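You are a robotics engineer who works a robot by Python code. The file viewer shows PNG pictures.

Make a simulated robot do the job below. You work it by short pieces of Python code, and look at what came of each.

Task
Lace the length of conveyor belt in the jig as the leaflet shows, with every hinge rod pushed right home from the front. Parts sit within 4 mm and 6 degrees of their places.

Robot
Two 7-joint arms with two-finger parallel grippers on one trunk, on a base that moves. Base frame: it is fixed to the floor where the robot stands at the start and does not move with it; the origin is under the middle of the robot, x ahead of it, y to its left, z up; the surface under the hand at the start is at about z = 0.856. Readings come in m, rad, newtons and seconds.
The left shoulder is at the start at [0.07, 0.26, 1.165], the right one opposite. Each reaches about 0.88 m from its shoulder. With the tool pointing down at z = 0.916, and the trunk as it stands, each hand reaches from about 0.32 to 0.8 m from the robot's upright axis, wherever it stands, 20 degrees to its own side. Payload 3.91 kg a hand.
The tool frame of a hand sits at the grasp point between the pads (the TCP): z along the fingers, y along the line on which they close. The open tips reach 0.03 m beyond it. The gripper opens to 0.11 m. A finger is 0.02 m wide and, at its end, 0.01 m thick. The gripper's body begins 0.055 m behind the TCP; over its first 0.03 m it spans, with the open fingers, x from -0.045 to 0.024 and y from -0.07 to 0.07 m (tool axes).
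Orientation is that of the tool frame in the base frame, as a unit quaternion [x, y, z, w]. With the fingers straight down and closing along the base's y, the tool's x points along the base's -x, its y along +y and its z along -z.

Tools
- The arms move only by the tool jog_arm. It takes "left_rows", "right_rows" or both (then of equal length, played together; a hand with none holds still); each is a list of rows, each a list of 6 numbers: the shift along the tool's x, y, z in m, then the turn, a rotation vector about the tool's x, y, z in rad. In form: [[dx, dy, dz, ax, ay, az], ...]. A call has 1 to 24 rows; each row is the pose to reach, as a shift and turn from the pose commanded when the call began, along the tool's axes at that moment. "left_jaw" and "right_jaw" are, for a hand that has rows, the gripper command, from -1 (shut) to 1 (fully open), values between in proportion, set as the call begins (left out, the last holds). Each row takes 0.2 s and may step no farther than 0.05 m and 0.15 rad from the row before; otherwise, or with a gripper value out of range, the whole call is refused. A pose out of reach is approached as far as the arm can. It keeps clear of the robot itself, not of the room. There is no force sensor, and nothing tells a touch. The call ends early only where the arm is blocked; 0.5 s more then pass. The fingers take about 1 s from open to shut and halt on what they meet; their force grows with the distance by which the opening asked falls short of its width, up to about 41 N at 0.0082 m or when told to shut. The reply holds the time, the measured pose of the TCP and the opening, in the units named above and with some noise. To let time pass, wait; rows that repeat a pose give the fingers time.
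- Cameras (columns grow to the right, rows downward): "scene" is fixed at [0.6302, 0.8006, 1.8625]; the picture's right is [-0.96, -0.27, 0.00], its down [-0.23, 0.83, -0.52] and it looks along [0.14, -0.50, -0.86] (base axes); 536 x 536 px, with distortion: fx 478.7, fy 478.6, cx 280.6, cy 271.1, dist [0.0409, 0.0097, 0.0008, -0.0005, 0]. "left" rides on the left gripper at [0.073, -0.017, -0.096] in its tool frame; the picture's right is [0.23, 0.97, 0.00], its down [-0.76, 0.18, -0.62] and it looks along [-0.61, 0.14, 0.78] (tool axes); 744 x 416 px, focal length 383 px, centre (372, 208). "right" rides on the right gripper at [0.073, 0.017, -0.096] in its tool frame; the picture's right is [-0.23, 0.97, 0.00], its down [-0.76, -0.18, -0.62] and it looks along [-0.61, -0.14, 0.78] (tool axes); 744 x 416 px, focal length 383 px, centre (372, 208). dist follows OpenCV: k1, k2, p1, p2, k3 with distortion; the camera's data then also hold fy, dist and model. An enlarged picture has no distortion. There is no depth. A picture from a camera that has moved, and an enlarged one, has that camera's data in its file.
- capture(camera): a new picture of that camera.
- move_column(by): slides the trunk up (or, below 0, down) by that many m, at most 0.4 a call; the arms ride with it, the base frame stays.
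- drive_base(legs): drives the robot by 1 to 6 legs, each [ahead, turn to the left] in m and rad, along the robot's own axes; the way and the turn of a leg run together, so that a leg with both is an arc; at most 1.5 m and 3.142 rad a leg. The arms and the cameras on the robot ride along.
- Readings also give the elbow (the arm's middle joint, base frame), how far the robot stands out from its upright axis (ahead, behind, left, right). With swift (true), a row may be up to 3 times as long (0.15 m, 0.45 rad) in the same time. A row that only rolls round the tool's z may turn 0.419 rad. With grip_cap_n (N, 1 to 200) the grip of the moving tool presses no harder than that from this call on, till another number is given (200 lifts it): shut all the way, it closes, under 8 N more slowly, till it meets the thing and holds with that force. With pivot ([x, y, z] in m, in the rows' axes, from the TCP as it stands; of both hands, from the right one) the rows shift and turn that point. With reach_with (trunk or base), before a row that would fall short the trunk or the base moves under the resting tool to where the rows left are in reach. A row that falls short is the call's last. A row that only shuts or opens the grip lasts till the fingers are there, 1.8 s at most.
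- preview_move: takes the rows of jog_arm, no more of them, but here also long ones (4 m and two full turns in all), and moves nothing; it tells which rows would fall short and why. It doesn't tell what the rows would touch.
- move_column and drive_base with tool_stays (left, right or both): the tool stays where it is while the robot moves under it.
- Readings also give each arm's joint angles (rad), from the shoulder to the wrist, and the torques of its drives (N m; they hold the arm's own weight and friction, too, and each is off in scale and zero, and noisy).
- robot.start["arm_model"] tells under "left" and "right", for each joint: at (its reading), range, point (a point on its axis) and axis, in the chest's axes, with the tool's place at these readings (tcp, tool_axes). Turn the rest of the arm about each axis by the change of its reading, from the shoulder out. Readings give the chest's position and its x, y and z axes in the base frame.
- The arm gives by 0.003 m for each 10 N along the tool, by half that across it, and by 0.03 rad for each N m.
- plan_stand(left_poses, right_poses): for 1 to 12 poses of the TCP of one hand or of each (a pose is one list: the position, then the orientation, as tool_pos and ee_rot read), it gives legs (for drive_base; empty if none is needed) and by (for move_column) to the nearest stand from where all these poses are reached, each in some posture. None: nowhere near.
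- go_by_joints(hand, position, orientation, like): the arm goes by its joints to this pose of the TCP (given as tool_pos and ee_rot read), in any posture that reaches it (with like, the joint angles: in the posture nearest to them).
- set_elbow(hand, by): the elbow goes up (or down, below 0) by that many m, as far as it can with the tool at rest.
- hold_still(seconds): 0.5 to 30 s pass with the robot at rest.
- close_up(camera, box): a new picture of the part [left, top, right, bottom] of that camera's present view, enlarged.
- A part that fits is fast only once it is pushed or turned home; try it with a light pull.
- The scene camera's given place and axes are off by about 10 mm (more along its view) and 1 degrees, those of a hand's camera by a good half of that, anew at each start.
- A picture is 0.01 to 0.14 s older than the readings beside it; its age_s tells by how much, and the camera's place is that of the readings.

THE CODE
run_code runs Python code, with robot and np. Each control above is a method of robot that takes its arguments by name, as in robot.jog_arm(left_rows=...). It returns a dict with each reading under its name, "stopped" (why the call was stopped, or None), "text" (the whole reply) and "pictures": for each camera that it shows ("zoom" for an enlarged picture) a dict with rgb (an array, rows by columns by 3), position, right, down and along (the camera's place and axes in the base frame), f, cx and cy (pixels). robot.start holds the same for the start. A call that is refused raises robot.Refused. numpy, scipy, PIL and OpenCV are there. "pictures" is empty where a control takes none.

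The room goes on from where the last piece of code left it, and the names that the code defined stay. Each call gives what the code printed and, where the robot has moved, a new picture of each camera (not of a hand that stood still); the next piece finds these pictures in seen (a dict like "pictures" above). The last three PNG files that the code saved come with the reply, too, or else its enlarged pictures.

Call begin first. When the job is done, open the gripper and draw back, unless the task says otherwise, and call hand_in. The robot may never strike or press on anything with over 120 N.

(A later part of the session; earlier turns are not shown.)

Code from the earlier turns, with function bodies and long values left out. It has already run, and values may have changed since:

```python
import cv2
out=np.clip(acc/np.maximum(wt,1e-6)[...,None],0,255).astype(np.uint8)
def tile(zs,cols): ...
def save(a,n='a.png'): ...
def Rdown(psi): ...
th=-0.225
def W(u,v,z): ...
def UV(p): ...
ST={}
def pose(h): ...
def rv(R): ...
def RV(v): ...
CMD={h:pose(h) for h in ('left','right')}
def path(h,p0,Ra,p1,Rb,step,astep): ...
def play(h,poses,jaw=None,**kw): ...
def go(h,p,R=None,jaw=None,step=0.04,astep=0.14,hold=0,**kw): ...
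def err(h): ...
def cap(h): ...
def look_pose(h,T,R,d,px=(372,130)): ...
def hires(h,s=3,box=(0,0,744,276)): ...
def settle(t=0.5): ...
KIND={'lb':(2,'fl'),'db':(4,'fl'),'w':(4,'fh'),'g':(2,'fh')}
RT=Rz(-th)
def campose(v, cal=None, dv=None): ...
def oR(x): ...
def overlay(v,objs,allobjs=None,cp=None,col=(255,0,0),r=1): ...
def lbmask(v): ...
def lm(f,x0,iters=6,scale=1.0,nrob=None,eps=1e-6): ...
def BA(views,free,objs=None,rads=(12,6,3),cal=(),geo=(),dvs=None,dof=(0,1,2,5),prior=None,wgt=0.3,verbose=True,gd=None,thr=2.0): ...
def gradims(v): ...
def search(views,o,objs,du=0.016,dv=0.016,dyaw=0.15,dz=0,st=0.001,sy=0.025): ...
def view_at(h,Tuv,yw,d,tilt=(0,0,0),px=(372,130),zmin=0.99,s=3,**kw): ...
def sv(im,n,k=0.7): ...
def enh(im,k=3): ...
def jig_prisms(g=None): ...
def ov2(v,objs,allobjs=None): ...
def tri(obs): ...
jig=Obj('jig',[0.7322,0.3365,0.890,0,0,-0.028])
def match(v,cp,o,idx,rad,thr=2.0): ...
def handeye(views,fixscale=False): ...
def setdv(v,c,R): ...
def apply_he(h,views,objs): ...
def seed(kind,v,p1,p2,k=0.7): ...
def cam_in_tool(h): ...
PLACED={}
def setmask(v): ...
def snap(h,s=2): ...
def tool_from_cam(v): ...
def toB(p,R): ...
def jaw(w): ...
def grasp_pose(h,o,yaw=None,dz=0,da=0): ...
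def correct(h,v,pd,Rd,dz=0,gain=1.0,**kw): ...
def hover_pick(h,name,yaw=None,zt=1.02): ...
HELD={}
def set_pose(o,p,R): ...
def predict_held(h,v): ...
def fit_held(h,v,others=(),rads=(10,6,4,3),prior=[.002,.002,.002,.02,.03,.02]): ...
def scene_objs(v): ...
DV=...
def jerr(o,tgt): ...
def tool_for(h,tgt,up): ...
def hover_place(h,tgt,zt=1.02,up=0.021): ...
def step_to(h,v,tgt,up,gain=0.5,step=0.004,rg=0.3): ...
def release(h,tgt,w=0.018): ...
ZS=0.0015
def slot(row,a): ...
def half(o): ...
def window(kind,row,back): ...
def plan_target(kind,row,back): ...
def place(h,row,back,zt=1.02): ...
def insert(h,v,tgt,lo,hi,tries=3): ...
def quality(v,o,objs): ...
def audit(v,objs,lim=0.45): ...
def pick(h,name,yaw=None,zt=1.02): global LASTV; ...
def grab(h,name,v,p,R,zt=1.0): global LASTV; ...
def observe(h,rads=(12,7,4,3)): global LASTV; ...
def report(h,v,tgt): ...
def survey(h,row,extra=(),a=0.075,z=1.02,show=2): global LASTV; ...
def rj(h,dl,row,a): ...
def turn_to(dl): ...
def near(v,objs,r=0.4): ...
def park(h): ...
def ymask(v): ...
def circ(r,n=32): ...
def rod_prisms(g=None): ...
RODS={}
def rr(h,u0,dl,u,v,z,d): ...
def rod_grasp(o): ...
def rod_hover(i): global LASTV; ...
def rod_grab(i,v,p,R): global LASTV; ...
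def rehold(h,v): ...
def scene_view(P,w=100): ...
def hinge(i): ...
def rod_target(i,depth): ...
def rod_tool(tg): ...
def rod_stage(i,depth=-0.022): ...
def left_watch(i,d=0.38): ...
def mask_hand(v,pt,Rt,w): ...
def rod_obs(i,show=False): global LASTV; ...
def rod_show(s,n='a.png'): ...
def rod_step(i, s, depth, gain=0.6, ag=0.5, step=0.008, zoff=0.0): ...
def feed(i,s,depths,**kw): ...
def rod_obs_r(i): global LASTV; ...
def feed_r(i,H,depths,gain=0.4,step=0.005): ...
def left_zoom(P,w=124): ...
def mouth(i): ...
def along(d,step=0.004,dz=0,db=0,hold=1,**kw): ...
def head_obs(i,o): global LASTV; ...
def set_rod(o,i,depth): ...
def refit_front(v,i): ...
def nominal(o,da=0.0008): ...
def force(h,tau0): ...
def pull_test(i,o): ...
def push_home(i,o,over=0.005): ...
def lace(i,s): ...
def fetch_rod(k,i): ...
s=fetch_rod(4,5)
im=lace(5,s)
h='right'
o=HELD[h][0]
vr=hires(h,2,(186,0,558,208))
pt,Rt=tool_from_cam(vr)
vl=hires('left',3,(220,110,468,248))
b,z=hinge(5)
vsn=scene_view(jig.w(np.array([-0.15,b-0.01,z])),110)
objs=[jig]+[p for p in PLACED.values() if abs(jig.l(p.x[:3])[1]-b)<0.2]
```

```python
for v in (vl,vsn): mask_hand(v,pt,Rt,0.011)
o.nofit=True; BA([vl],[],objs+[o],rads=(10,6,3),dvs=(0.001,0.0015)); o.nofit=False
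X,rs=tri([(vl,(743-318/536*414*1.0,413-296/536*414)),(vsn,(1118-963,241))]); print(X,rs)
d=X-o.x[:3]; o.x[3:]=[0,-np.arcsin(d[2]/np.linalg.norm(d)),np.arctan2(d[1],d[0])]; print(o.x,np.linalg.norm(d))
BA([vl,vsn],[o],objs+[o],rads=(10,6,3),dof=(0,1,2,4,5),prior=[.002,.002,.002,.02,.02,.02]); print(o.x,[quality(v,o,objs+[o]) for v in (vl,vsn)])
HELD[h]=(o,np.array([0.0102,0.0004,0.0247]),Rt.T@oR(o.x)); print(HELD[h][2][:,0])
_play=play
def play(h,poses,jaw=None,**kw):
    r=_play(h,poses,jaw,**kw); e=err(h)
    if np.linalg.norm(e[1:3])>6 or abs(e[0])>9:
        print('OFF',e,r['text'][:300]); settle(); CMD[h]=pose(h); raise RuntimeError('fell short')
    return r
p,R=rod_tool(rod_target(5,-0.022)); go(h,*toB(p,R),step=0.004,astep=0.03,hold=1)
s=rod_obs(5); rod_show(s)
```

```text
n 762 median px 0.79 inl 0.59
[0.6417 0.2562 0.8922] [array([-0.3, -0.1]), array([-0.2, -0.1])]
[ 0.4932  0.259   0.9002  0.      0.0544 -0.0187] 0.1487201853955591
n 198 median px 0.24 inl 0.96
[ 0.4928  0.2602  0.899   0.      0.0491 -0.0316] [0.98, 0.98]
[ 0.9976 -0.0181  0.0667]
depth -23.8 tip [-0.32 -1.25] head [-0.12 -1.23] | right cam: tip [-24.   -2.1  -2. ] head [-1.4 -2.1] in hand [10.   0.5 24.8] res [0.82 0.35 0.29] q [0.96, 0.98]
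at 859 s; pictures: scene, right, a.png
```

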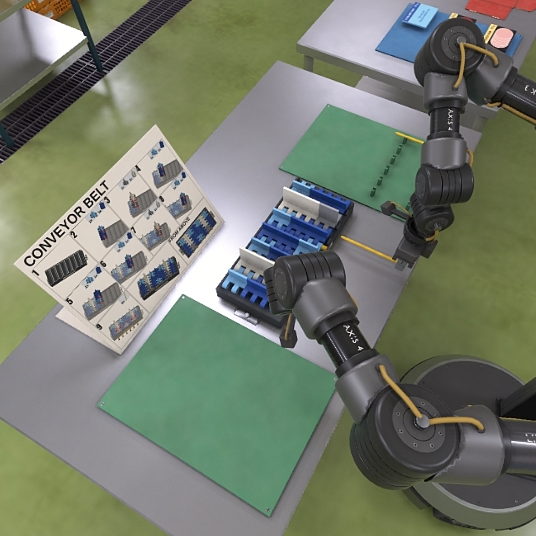

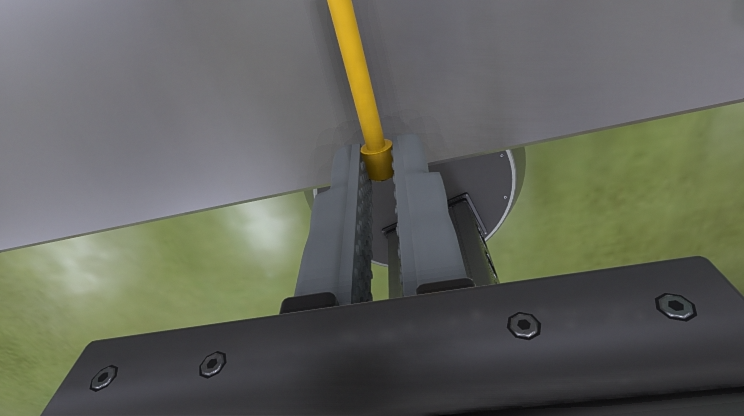

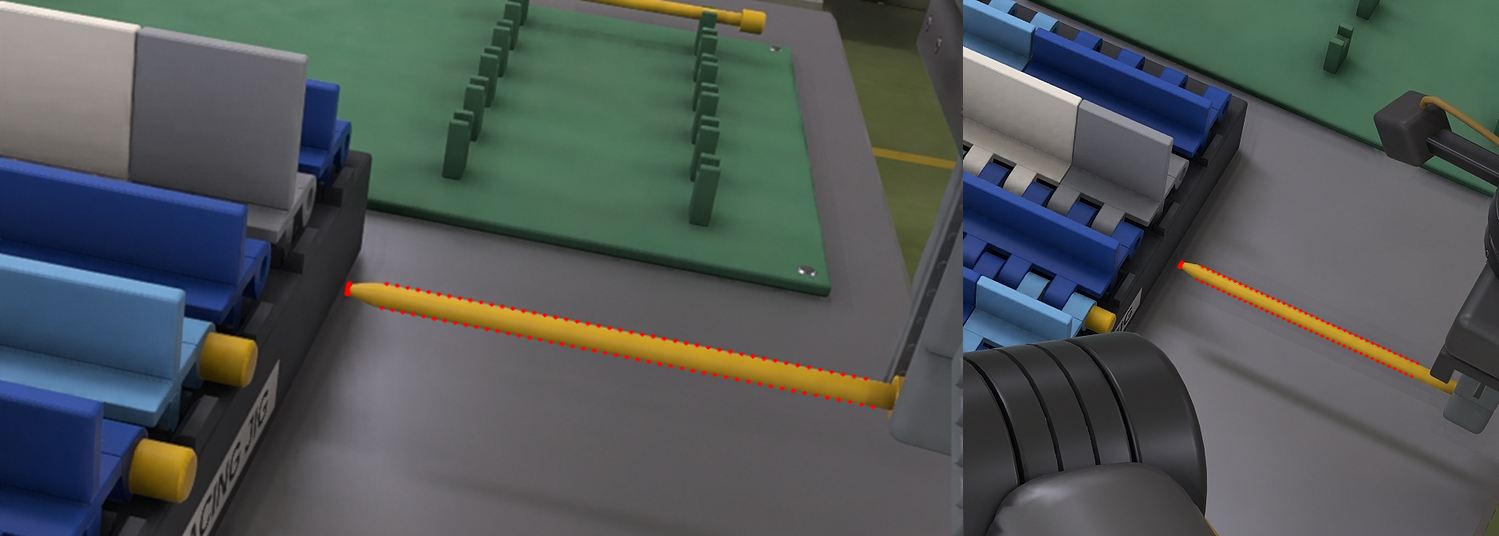

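```python
im=lace(5,s); save(im,'b.png')
along(-0.02); along(0,dz=0.07,step=0.03)
pc=CMD['right'][0].copy(); pc[2]=1.0; go('right',pc,Rdown(th+np.pi))
def preview(h,p,R):
    p0,Ra=CMD[h]; r=robot.preview_move(**{h+'_rows':[np.r_[Ra.T@(np.array(x)-p0),rv(Ra.T@R)].tolist() for x in p]}); print(r['text'][:600])
p,R=rod_grasp(RODS[5]); pb,Rb=toB(p,R)
preview('right',[W(0.52,-0.1,1.0),pb+[0,0,0.1],pb+[0,0,0.03],pb],Rb)
```

```text
depth -3.8 tip [-1.13 -0.18] head [0.07 0.41] | right cam: tip [-3.1 -1.1  1.5] head [-0.2  1.6] in hand [10.   0.5 24.8] res [0.76 0.35 0.25] q [0.96, 0.97]
depth -3.7 tip [0.55 0.48] head [-0.24 -0.11] | right cam: tip [-3.5 -0.9 -0.4] head [-1.3 -0.9] in hand [10.   0.5 24.8] res [0.8  0.35 0.27] q [0.95, 0.98]
depth 9.5 tip [0.28 0.95] head [0.09 0.6 ] | right cam: tip [ 9.3  0.3 -0.2] head [ 0.3 -0.6] in hand [10.   0.5 24.8] res [0.78 0.34 0.2 ] q [1.0, 1.0]
depth 18.4 tip [0.47 0.09] head [ 0.4  -0.27] | right cam: tip [18.3  0.4 -0.1] head [ 0.3 -0.4] in hand [10.1  0.5 24.8] res [0.8  0.34 0.21] q [1.0, 1.0]
depth 35.6 tip [0.53 0.49] head [ 0.25 -0.09] | right cam: tip [35.4 -0.3  0.9] head [-0.3  0.4] in hand [10.   0.5 24.8] res [0.77 0.35 0.19] q [1.0, 1.0]
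depth 51.3 tip [0.6  1.13] head [-0.18  0.19] | right cam: tip [51.2 -1.1  0.5] head [-0.8  0.2] in hand [10.1  0.5 24.8] res [0.81 0.44 0.2 ] q [1.0, 1.0]
depth 70.8 tip [0.59 1.02] head [0.19 0.12] | right cam: tip [70.7  0.2  0.3] head [0.5 0.1] in hand [10.1  0.6 24.8] res [0.76 0.45 0.21] q [1.0, 1.0]
depth 89.7 tip [1.2  0.72] head [ 0.27 -0.21] | right cam: tip [89.8 -0.9  1.6] head [-0.5  1.2] in hand [10.3  0.6 24.8] res [0.81 0.62 0.17] q [1.0, None]
depth/head [108.19   0.16   0.72] in hand [10.3  0.7 24.7] res 0.56 dv [-0.6  0.3  2. ] lag [-0.   0.5 -1.1]
depth/head [123.66  -0.2    0.82] in hand [10.3  0.7 24.7] res 0.7 dv [-1.4  0.2  0.9] lag [ 0.4  0.1 -0.2]
depth/head [136.89  -0.23   0.87] in hand [10.2  0.5 24.7] res 0.83 dv [-0.2  0.8  1.2] lag [-1.4 -0.5  0.2]
finger to knuckle face 33.27 face -74.21 off [-0.5  0.7] res 0.56 lag [-1.2 -0.6  1.7] [-0.1  0.4]
push F [11.2 -1.1  4.2] lag [-5.1 -0.8  1. ]
right hand would fall short: row 1, 2, 3, 4 (row 1: joint 3, 5 at its end (1 is at the shoulder); short by 0.006 m and 0.0 rad; another posture of the arm reaches the last pose; with reach_with the robot looks for a place from which the rows are in reach)
at 891 s; pictures: scene, right, b.png
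```

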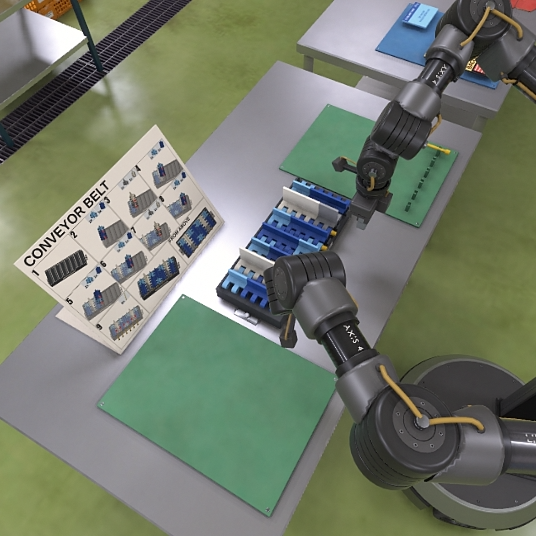

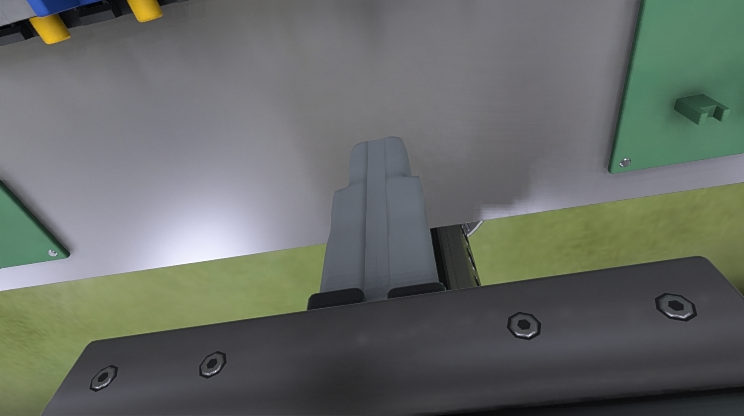

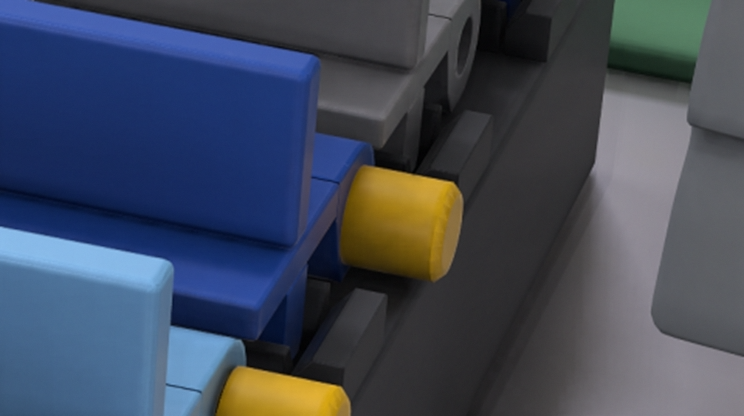

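```python
go('left',CMD['left'][0]+RT.T@np.array([0,0.12,0.03]))
turn_to(-0.02)
p,R=rod_grasp(RODS[5]); pb,Rb=toB(p,R)
q=UV(CMD['right'][0]); go('right',W(0.54,q[1],1.0),Rb)
pi_,Ri=toB(jig.w(rod_target(6,-0.022))+[-0.0115,0,0.025],R)
preview('right',[W(0.52,-0.1,1.0),pb+[0,0,0.097],pb+[0,0,0.03],pb,pb+[0,0,0.06],pi_+[0,0,0.04],pi_,pi_+RT.T@np.array([0.17,0,0])],Rb)
```

```text
None [0.1203, 0.2785, -0.246]
every row is in reach
at 896 s; pictures: scene, right, left
```

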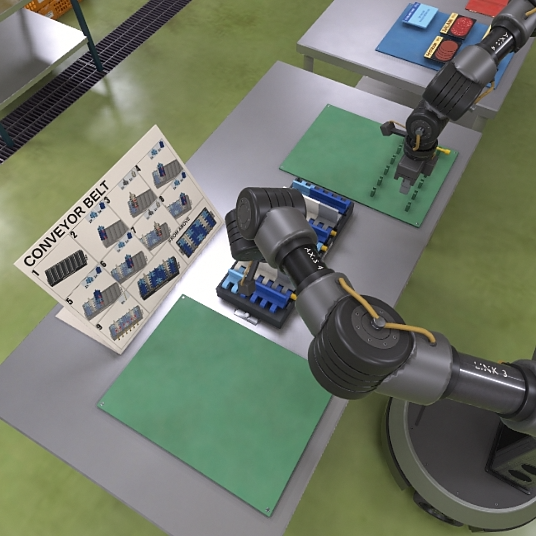

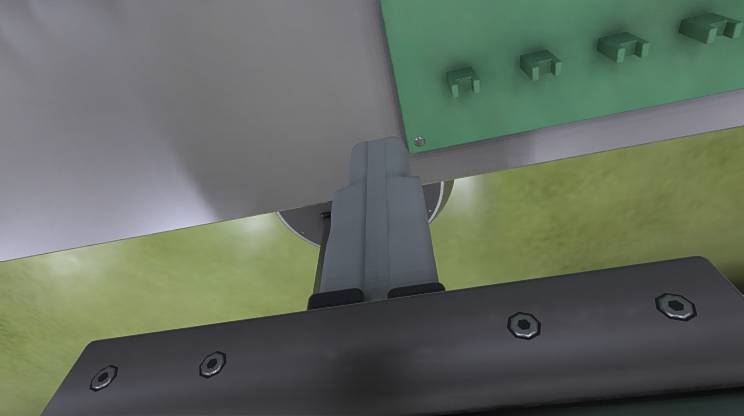

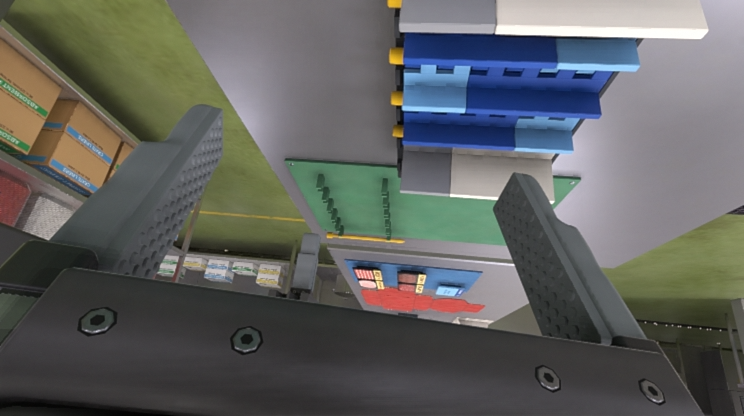

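```python
s=fetch_rod(5,6); rod_show(s)
```

```text
n 78 median px 0.26 inl 0.9
hover err [ 0.2 -0.6 -1.3] [ 1.9  1.8 -2.6] dv [-0.4 -0.   0.1  0.   0.2  0. ] q 0.96 [ 2.06  1.03 -2.3   1.94 -1.2   0.12 -0.72]
grip 0.0102
rod in hand [12.9  0.6 25.3] dir [1000.     8.9   -0.1]
q 0.91
left at [0.5907 0.4924 1.0624]
depth -19.2 tip [1.34 0.22] head [1.46 0.76] | right cam: tip [-20.    0.7  -0. ] head [0.7 0.6] in hand [12.9  0.5 25.4] res [0.76 0.48 0.14] q [1.0, 0.82]
at 915 s; pictures: scene, right, left, a.png
```

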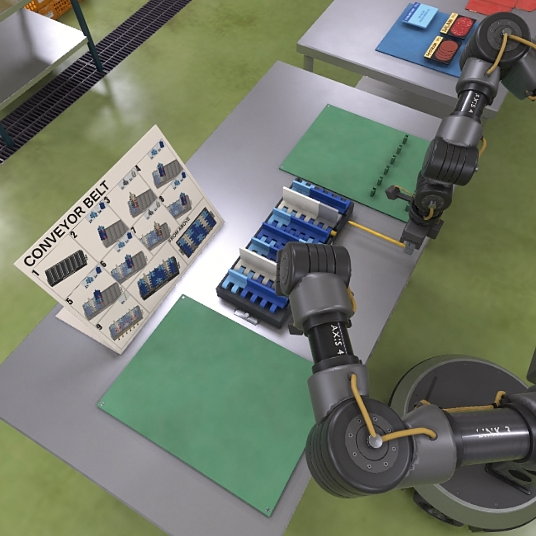

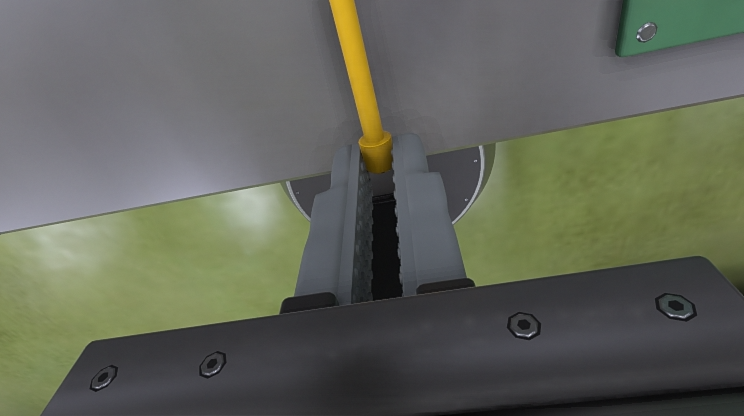

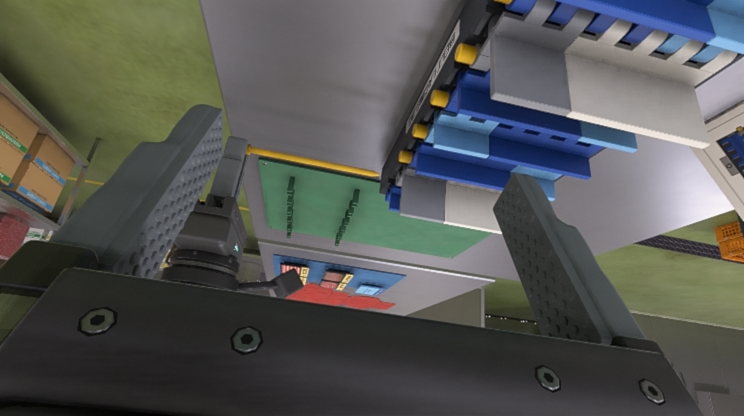

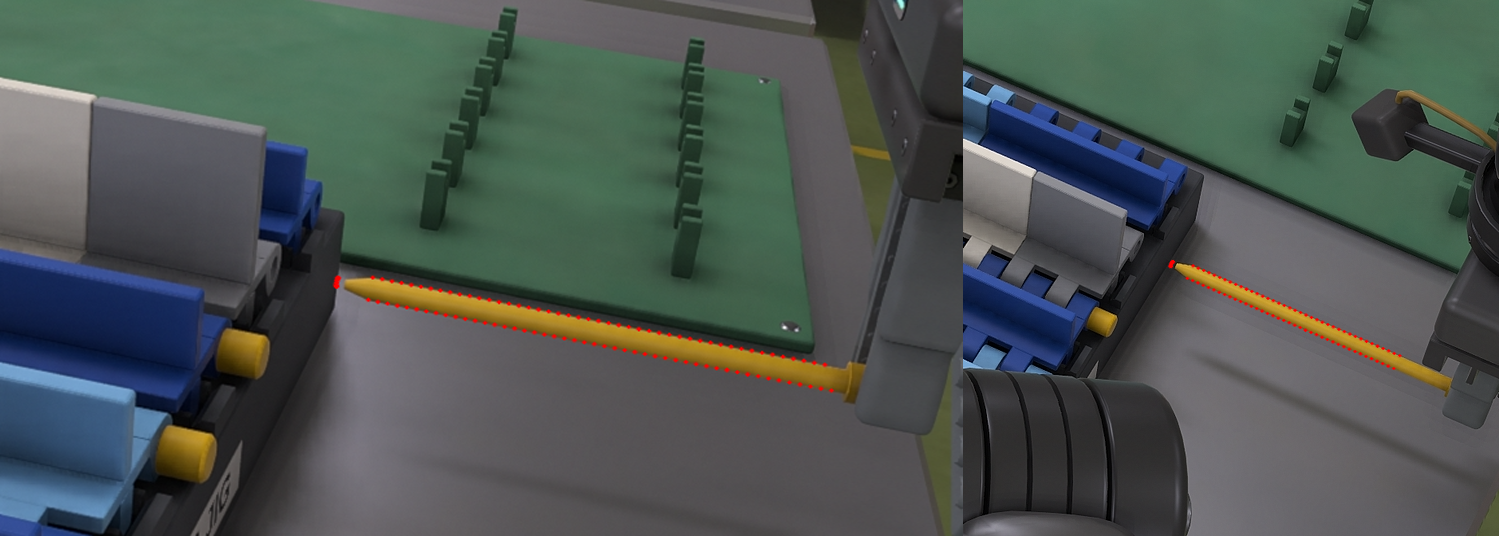

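```python
s['tip'][0]=s['head'][0]=-0.0215
im=lace(6,s); save(im,'b.png')
```

```text
depth -4.9 tip [0.36 0.61] head [0.28 1.04] | right cam: tip [-4.7 -1.1  0.5] head [-0.8  0.9] in hand [12.9  0.5 25.4] res [0.77 0.46 0.13] q [0.95, 0.98]
depth -3.3 tip [ 0.34 -0.92] head [-0.03 -0.63] | right cam: tip [-3.2 -0.5 -2.9] head [-0.4 -2.6] in hand [12.9  0.5 25.4] res [0.77 0.47 0.15] q [0.96, 0.99]
depth -3.9 tip [0.02 0.03] head [-0.69  0.14] | right cam: tip [-3.9 -2.3 -1.5] head [-2.3 -1.1] in hand [12.9  0.5 25.4] res [0.78 0.47 0.15] q [0.95, 0.99]
depth 7.6 tip [0.05 1.35] head [-0.03  0.16] | right cam: tip [ 7.6 -0.5  0.2] head [-0.4 -1.1] in hand [12.9  0.5 25.4] res [0.74 0.46 0.1 ] q [1.0, 1.0]
depth 21.1 tip [-0.19  0.56] head [-0.45 -0.66] | right cam: tip [21.1 -1.6 -0.1] head [-1.6 -1.3] in hand [12.8  0.5 25.5] res [0.71 0.45 0.08] q [0.94, 1.0]
depth 35.8 tip [-0.12 -0.33] head [-0.32 -0.4 ] | right cam: tip [35.7 -0.4 -1.9] head [-0.7 -1.5] in hand [12.8  0.5 25.5] res [0.68 0.38 0.07] q [0.99, 1.0]
depth 51.8 tip [ 0.33 -0.34] head [ 0.02 -0.2 ] | right cam: tip [51.9 -0.8 -1.2] head [-0.8 -0.6] in hand [13.   0.4 25.4] res [0.71 0.42 0.05] q [0.81, 1.0]
depth 68.7 tip [0.43 0.18] head [-0.26  0.04] | right cam: tip [68.8 -0.9 -2.2] head [-1.3 -1.2] in hand [13.   0.5 25.4] res [0.74 0.59 0.08] q [0.86, 1.0]
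depth 90.3 tip [-0.42 -0.69] head [-0.37 -0.62] | right cam: tip [90.4 -0.1 -1.7] head [-0.5 -1.1] in hand [13.   0.4 25.4] res [0.76 0.56 0.06] q [1.0, None]
depth/head [107.94  -0.15   0.22] in hand [13.1  0.4 25.3] res 0.54 dv [-0.5  0.2  1.5] lag [ 2.4 -1.  -0.5]
depth/head [124.19   0.2   -0.07] in hand [13.1  0.5 25.3] res 0.55 dv [-0.   0.4  0.2] lag [1.3 0.1 0.7]
depth/head [136.65  -0.72  -0.61] in hand [13.   0.6 25.3] res 0.61 dv [-0.2  0.9  1.4] lag [ 2.4 -1.  -1.4]
finger to knuckle face 35.74 face -74.18 off [-0.8  0.4] res 0.43 lag [ 1.2 -0.5 -0.5] [-0.2  0.4]
push F [ 8.8  1.2 -0.7] lag [-3.7 -1.3 -0.2]
at 943 s; pictures: scene, right, b.png
```

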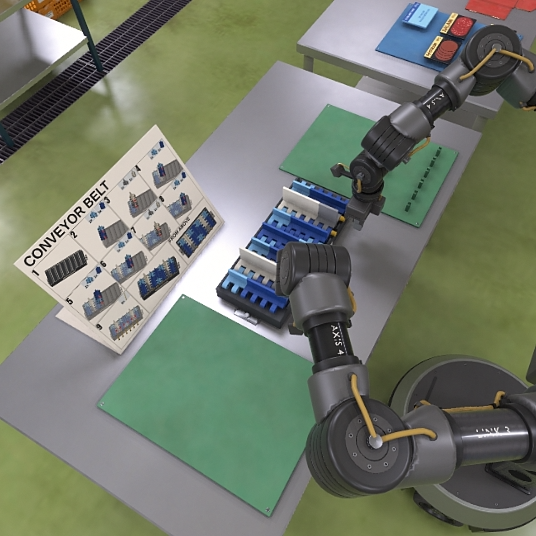

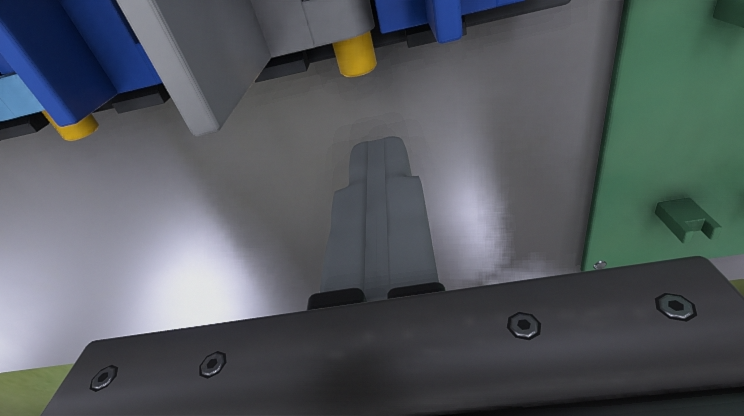

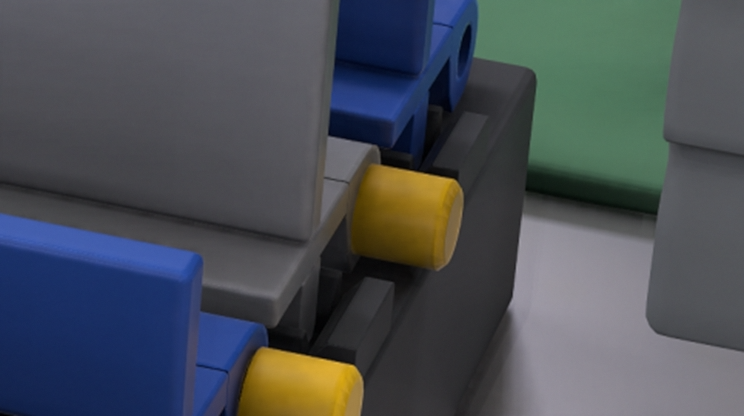

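```python
along(-0.02); along(0,dz=0.07,step=0.03)
go('right',W(0.60,-0.05,1.10),jaw=1)
ims=[]
R=Rdown(th+jig.x[5]-1.5708-0.227)
for i_mid,iis in ((2,(1,2,3)),(5,(4,5,6))):
    Tt=mouth(i_mid); p=look_pose('left',RT.T@Tt,R,0.30,(372,130)); assert p[2]>1.03
    go('left',p,R,hold=1); settle()
    c=dict(cap('left'),hand='left'); print(jig.l(campose(c)[0]))
    for i in iis: ims.append(left_zoom(mouth(i),62)[:,150:600])
save(tile(ims,3),'a.png')
vs=[]
for row in (2,5):
    p=jig.w(np.array([0.03,(4-row)*0.0508-0.01,0]));p[2]=1.12
    go('left',*toB(p+[-0.10,0,0],Rdown(-0.227+jig.x[5]-0.5)),hold=1) if False else None
vs=[scene_view(jig.w(np.array([0,b,0.02])),100) for b in ()]
```

```text
[-0.0794  0.2168  0.276 ]
[-0.0791  0.063   0.2806]
at 953 s; pictures: scene, right, left, a.png
```

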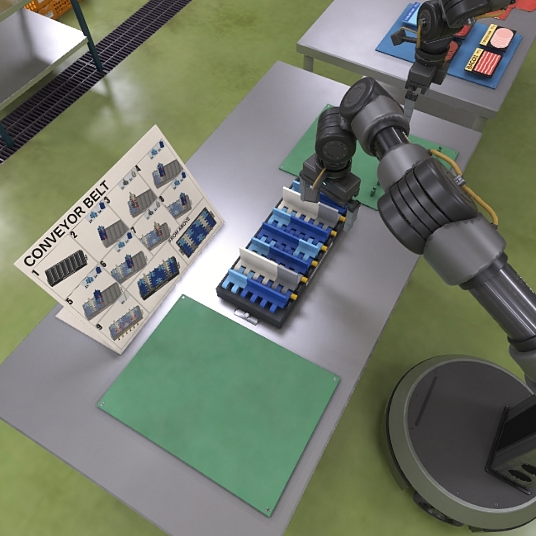

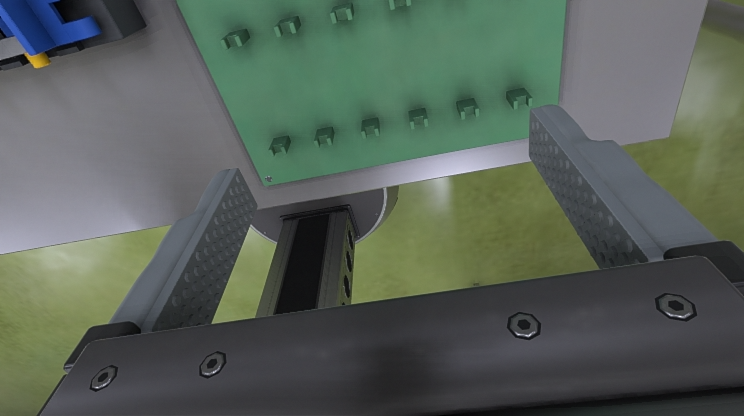

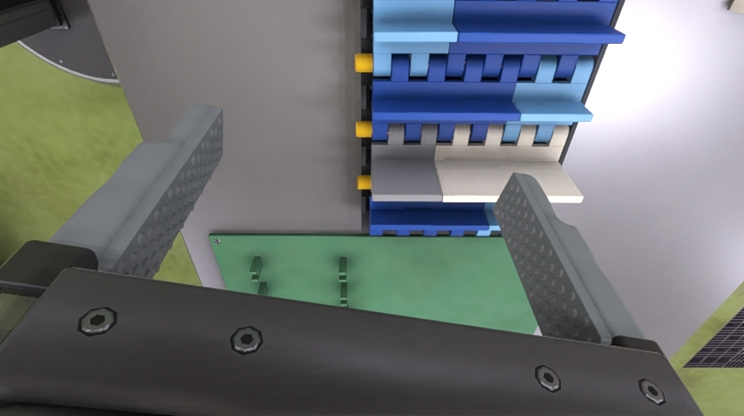

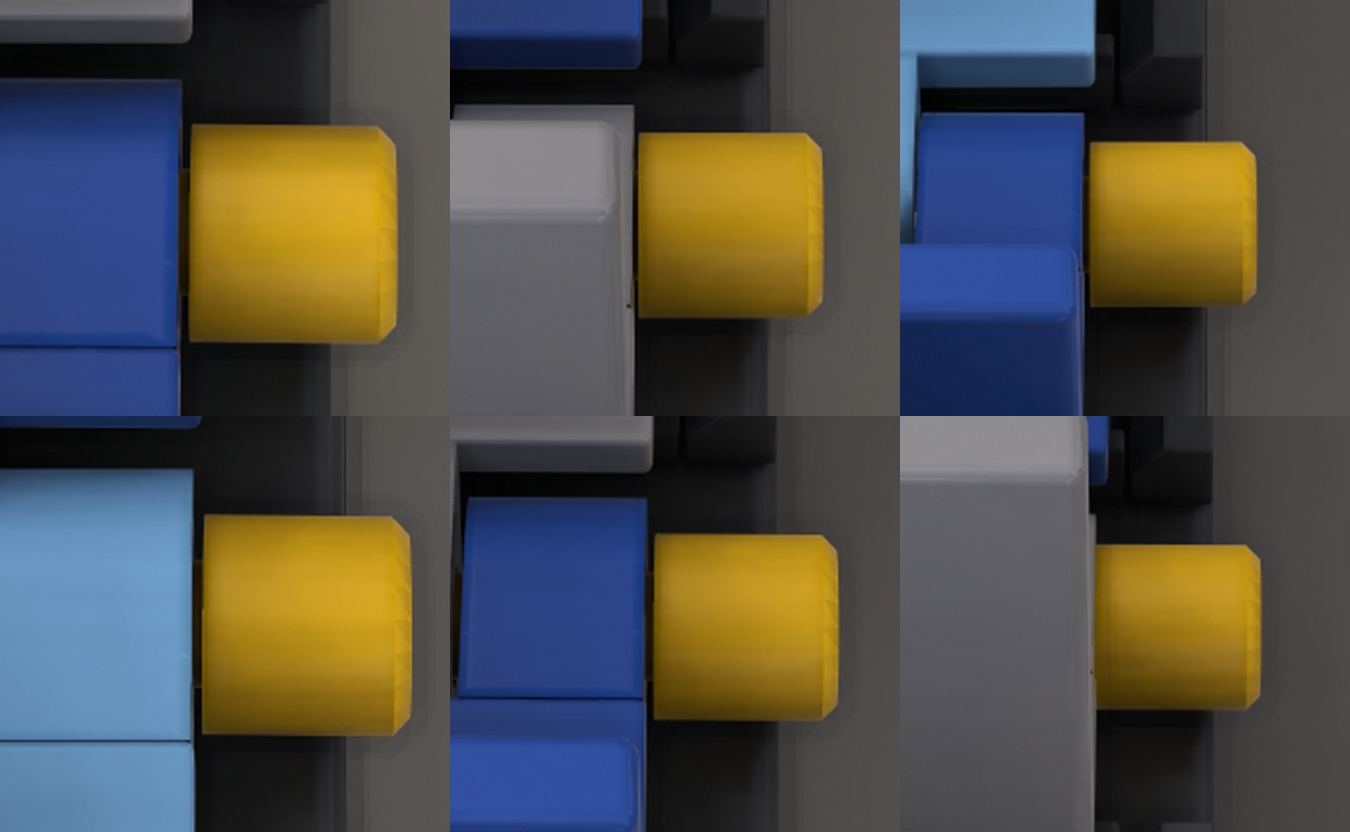

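```python
mods=[p for p in PLACED.values() if p.kind in KIND]
for p in mods: nominal(p,0.001)
vs=[]
for b in (0.0,0.1):
    Tt=jig.w(np.array([0,b,0.02])); p=look_pose('left',RT.T@Tt,R,0.36,(372,110)); go('left',p,R,hold=1); vs.append(snap('left',3))
go('left',W(0.55,0.80,1.12))
vs2=[scene_view(jig.w(np.array([0,b,0.02])),100) for b in (0.12,0,-0.12)]
objs=[jig]+list(PLACED.values())
BA(vs,[],objs,rads=(10,6,3),dvs=(0.001,0.0015))
BA(vs+vs2,mods,objs,rads=(6,4,3),dof=range(6),prior=[.003,.003,.003,.05,.05,.05],dvs=(0.001,0.0015))
for p in sorted(mods,key=lambda p:(-round(jig.l(p.x[:3])[1]/0.0508),-jig.l(p.x[:3])[0])):
    l=jig.l(p.x[:3]); r_=round(l[1]/0.0508); an=(0.0762-half(p))*np.sign(l[0]); e=jerr(p,np.array([an,r_*0.0508,ZS]))
    print('row',4-r_,'back ' if an>0 else 'front',p.kind,'mm',(e[:3]*1000).round(1),'deg',np.degrees(e[3:]).round(1))
z=scene_view(jig.w(np.array([0,0,0.02])),190)
save(np.hstack([cv2.resize(z['rgb'],(800,800),interpolation=cv2.INTER_CUBIC),cv2.resize(out[860:1230,1100:1770],(800,442))[np.clip(np.arange(800),0,441)]]),'b.png')
sv(vs[0]['rgb'][::-1,::-1],'c.png',0.6)
```

```text
OFF [-19.7 -26.  -18.3   1.4   1.4  -2.5] clock: 953.6
left_tool_pos: [0.7831, 0.2103, 1.1236]
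left_ee_rot: [0.854, 0.52, 0.0, -0.001]
left_grip_width: 0.1101
left_joint angles: [2.094, -0.213, -2.569, 0.721, -1.196, 1.148, 0.656]
left_joint torques: [31.55, 3.12, -0.96, -9.09, -0.06, 0.16, 0.15]
left_elbow: [0.5448, 0.3391, 1.3518]
left ha
Traceback (most recent call last):
  File "code82", line 6, in <module>
    Tt=jig.w(np.array([0,b,0.02])); p=look_pose('left',RT.T@Tt,R,0.36,(372,110)); go('left',p,R,hold=1); vs.append(snap('left',3))
                                                                                  ~~^^^^^^^^^^^^^^^^^^^
  File "code10", line 47, in go
    return play(h,ps,jaw,**kw)
  File "code76", line 12, in play
    print('OFF',e,r['text'][:300]); settle(); CMD[h]=pose(h); raise RuntimeError('fell short')
                                                              ^^^^^^^^^^^^^^^^^^^^^^^^^^^^^^^^
RuntimeError: fell short
at 954 s; pictures: scene, left
```

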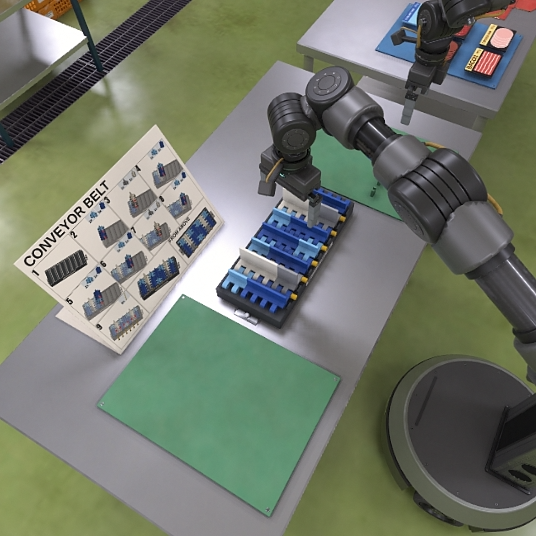

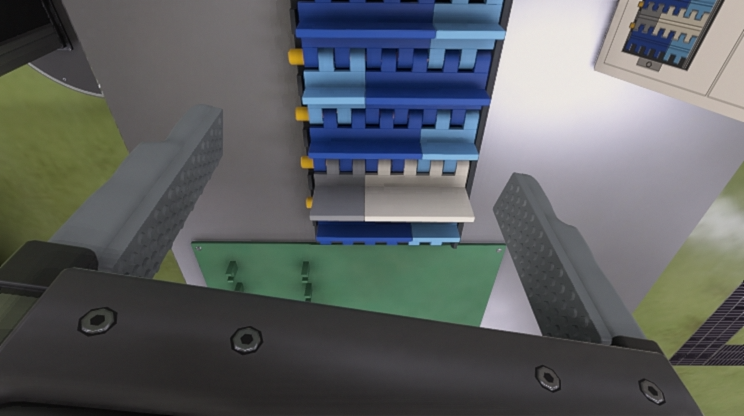

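```python
def left_edge(i,d=0.40):
    R=Rdown(th+jig.x[5]-1.5708-0.13)@RV((0,-0.5,0)); p=look_pose('left',RT.T@mouth(i),R,d,(372,175))
    c=RT@(p+R@cam_in_tool('left')[0]); p=p+RT.T@oR(jig.x)@np.array([-0.078-jig.l(c)[0],0,0]); print(UV(p)); assert p[2]>1.02
    go('left',np.r_[p[:2],1.09],R); go('left',p,R,hold=1); settle()
    print(jig.l(campose(dict(cap('left'),hand='left'))[0]))
left_edge(5,0.42)
def to_head(i):
    b,z=hinge(i); R=oR(jig.x)@Rdown(np.pi); p=jig.w(np.array([-0.104,b,z]))-R@np.array([0.01,0.00045,0.025])
    go('right',*toB(p+[-0.02,0,0.075],R),jaw=-1); go('right',*toB(p+[-0.02,0,0],R),step=0.015); go('right',*toB(p,R),step=0.01,hold=1)
to_head(5); o=PLACED['rod4']
def gapim(i): return cv2.resize(left_zoom(mouth(i),62)[60:360,220:520],None,fx=1.2,fy=1.2,interpolation=cv2.INTER_CUBIC)
v,g,off=head_obs(5,o); tau0=np.array(ST['right_joint torques']); ims=[gapim(5)]
along(g-0.0115,db=-off[0]*0.7,dz=-off[1]*0.7); tot=0
for dd in (0.004,0.005,0.006):
    pc,Rc=CMD['right']; _play('right',path('right',pc,Rc,pc+RT.T@oR(jig.x)@np.array([dd,0,0]),Rc,0.002,0.1)); tot+=dd; settle()
    F=force('right',tau0); print('F',F,err('right')); ims.append(gapim(5))
    if F[0]>30: break
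along(-tot-0.017,0.003); ims.append(gapim(5))
save(tile(ims,5),'a.png')
```

```text
[0.665  0.5174 1.0481]
[-0.0817  0.2985  0.2055]
finger to knuckle face 30.51 face -74.20 off [-0.1  0.8] res 0.75 lag [-0.3  0.5 -1.1] [-0.1  0.4]
F [ 9.1  2.7 -0.6] [-4.6  1.3 -1.1 -1.2 11.9 -3.3]
F [20.8  1.6  0.1] [-8.5  0.  -0.  -4.2 21.7 -3.3]
F [32.   1.3  0.1] [-14.1  -0.5  -0.4  -3.8  37.8  -1.3]
at 971 s; pictures: scene, right, left, a.png
```

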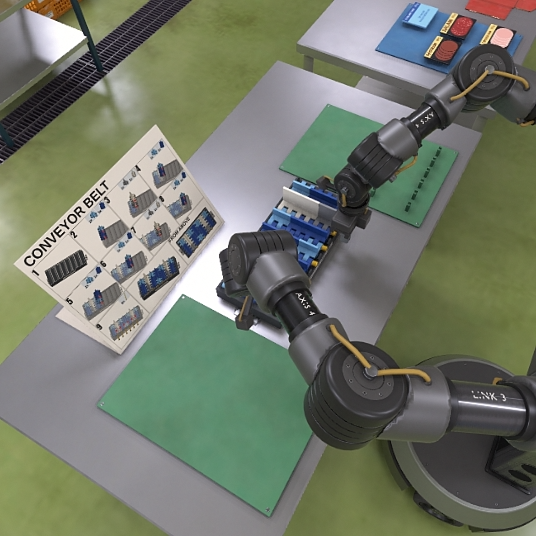

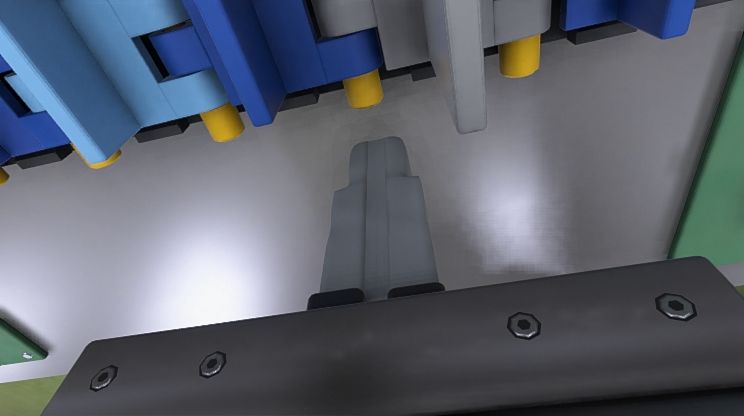

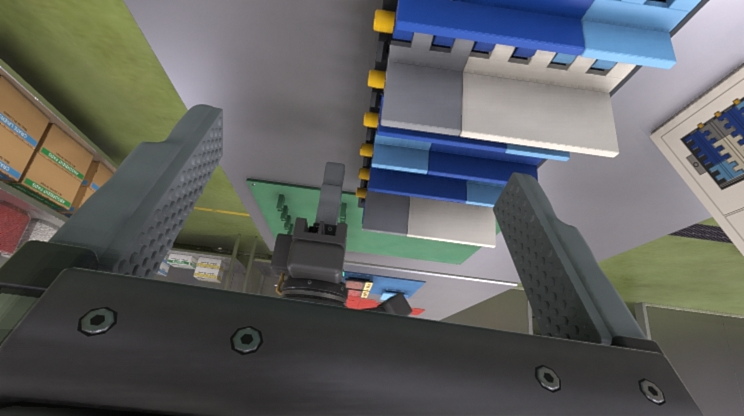

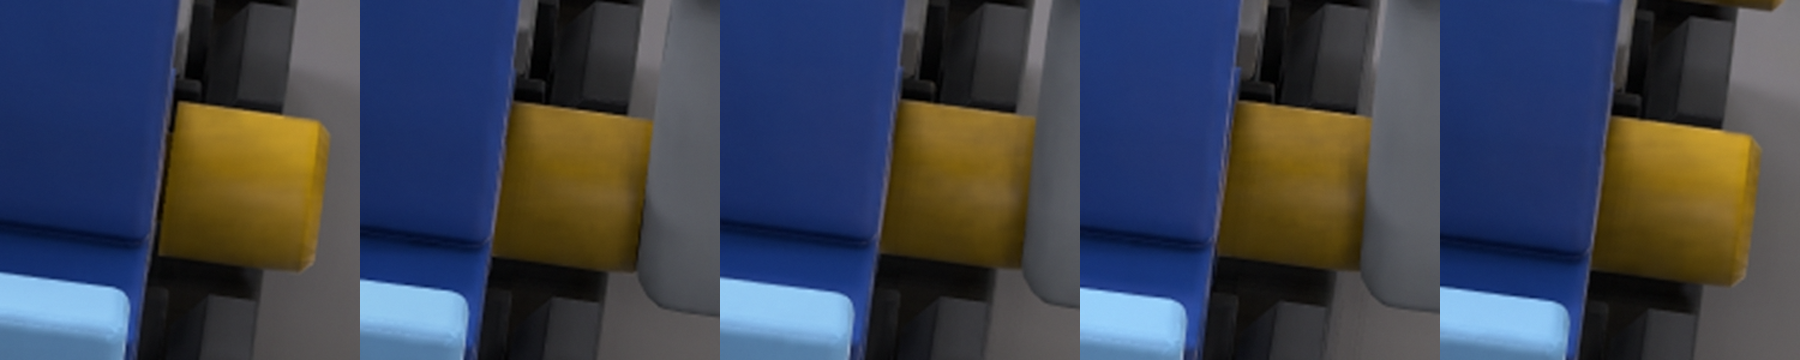

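```python
settle(10); ims=[gapim(5)]
def next_head(i):
    b,z=hinge(i); R=oR(jig.x)@Rdown(np.pi); p=jig.w(np.array([-0.104,b,z]))-R@np.array([0.01,0.00045,0.025])
    go('right',*toB(p,R),step=0.015,hold=1)
go('left',CMD['left'][0]+RT.T@np.array([0,0.16,0.03]))
for i in (6,4,3):
    next_head(i); im=push_home(i,PLACED['rod%d'%(i-1)])
along(-0.02); along(0,dz=0.1,step=0.03)
go('left',W(0.62,0.74,1.09))
turn_to(0.25)
save(ims[0],'a.png')
```

```text
finger to knuckle face 28.22 face -75.50 off [0.4 1.5] res 0.77 lag [ 2.3 -0.1  0.7] [-0.2  0.5]
push F [ 8.2 -0.3  2.1] lag [-2.2 -0.4  1.2]
finger to knuckle face 29.23 face -74.29 off [0.9 0.3] res 0.82 lag [2.1 0.8 0.5] [-0.   0.4]
push F [12.   0.6 -1.5] lag [-3.7 -0.5 -0. ]
finger to knuckle face 29.97 face -74.20 off [0.3 1.5] res 0.56 lag [ 1.3 -0.6  0.3] [-0.1  0.4]
push F [7.4 1.1 2.2] lag [-4.2 -1.2  0.6]
None [0.1179, 0.2784, 0.023]
at 1010 s; pictures: scene, right, left, a.png
```

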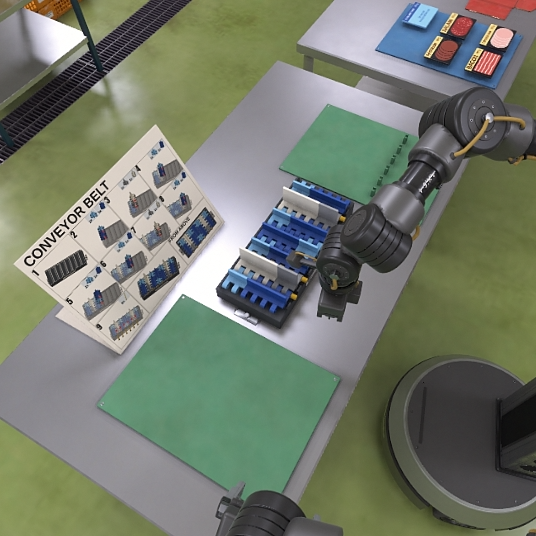

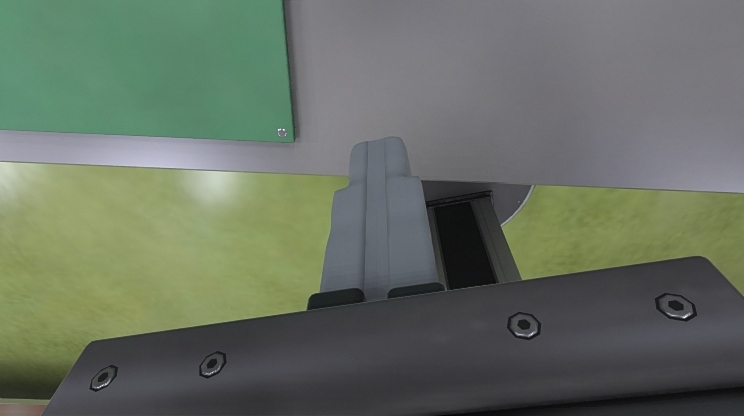

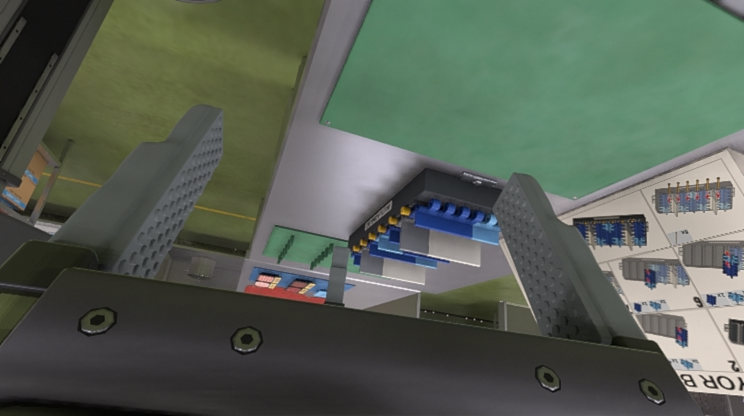

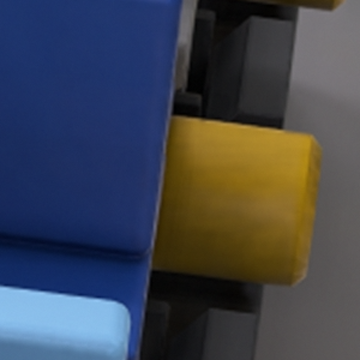

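```python
to_head(2); push_home(2,PLACED['rod1'])
next_head(1); push_home(1,PLACED['rod0'])
along(-0.02); along(0,dz=0.1,step=0.03)
go('right',W(0.60,0.05,1.08),jaw=1)
turn_to(0.0)
R=Rdown(th+jig.x[5]-1.5708-0.227); ims=[]
for i_mid,iis in ((2,(1,2,3)),(5,(4,5,6))):
    p=look_pose('left',RT.T@(mouth(i_mid)+[-0.003,0,0]),R,0.30,(372,130)); assert p[2]>1.03
    go('left',p,R,hold=1); settle()
    for i in iis: ims.append(left_zoom(mouth(i),62)[:,150:600])
save(tile(ims,3),'a.png')
```

```text
finger to knuckle face 29.30 face -74.41 off [2.2 0.9] res 0.61 lag [2.  2.3 0. ] [-0.1  0.4]
push F [ 7.9  2.2 -1.6] lag [-2.9  1.9  2.4]
finger to knuckle face 28.84 face -74.09 off [1.7 1.7] res 0.69 lag [1.1 0.5 0.7] [-0.1  0.4]
push F [ 8.8  3.6 -2.7] lag [-3.2  1.3 -0. ]
None [0.1187, 0.2744, -0.224]
at 1040 s; pictures: scene, right, left, a.png
```

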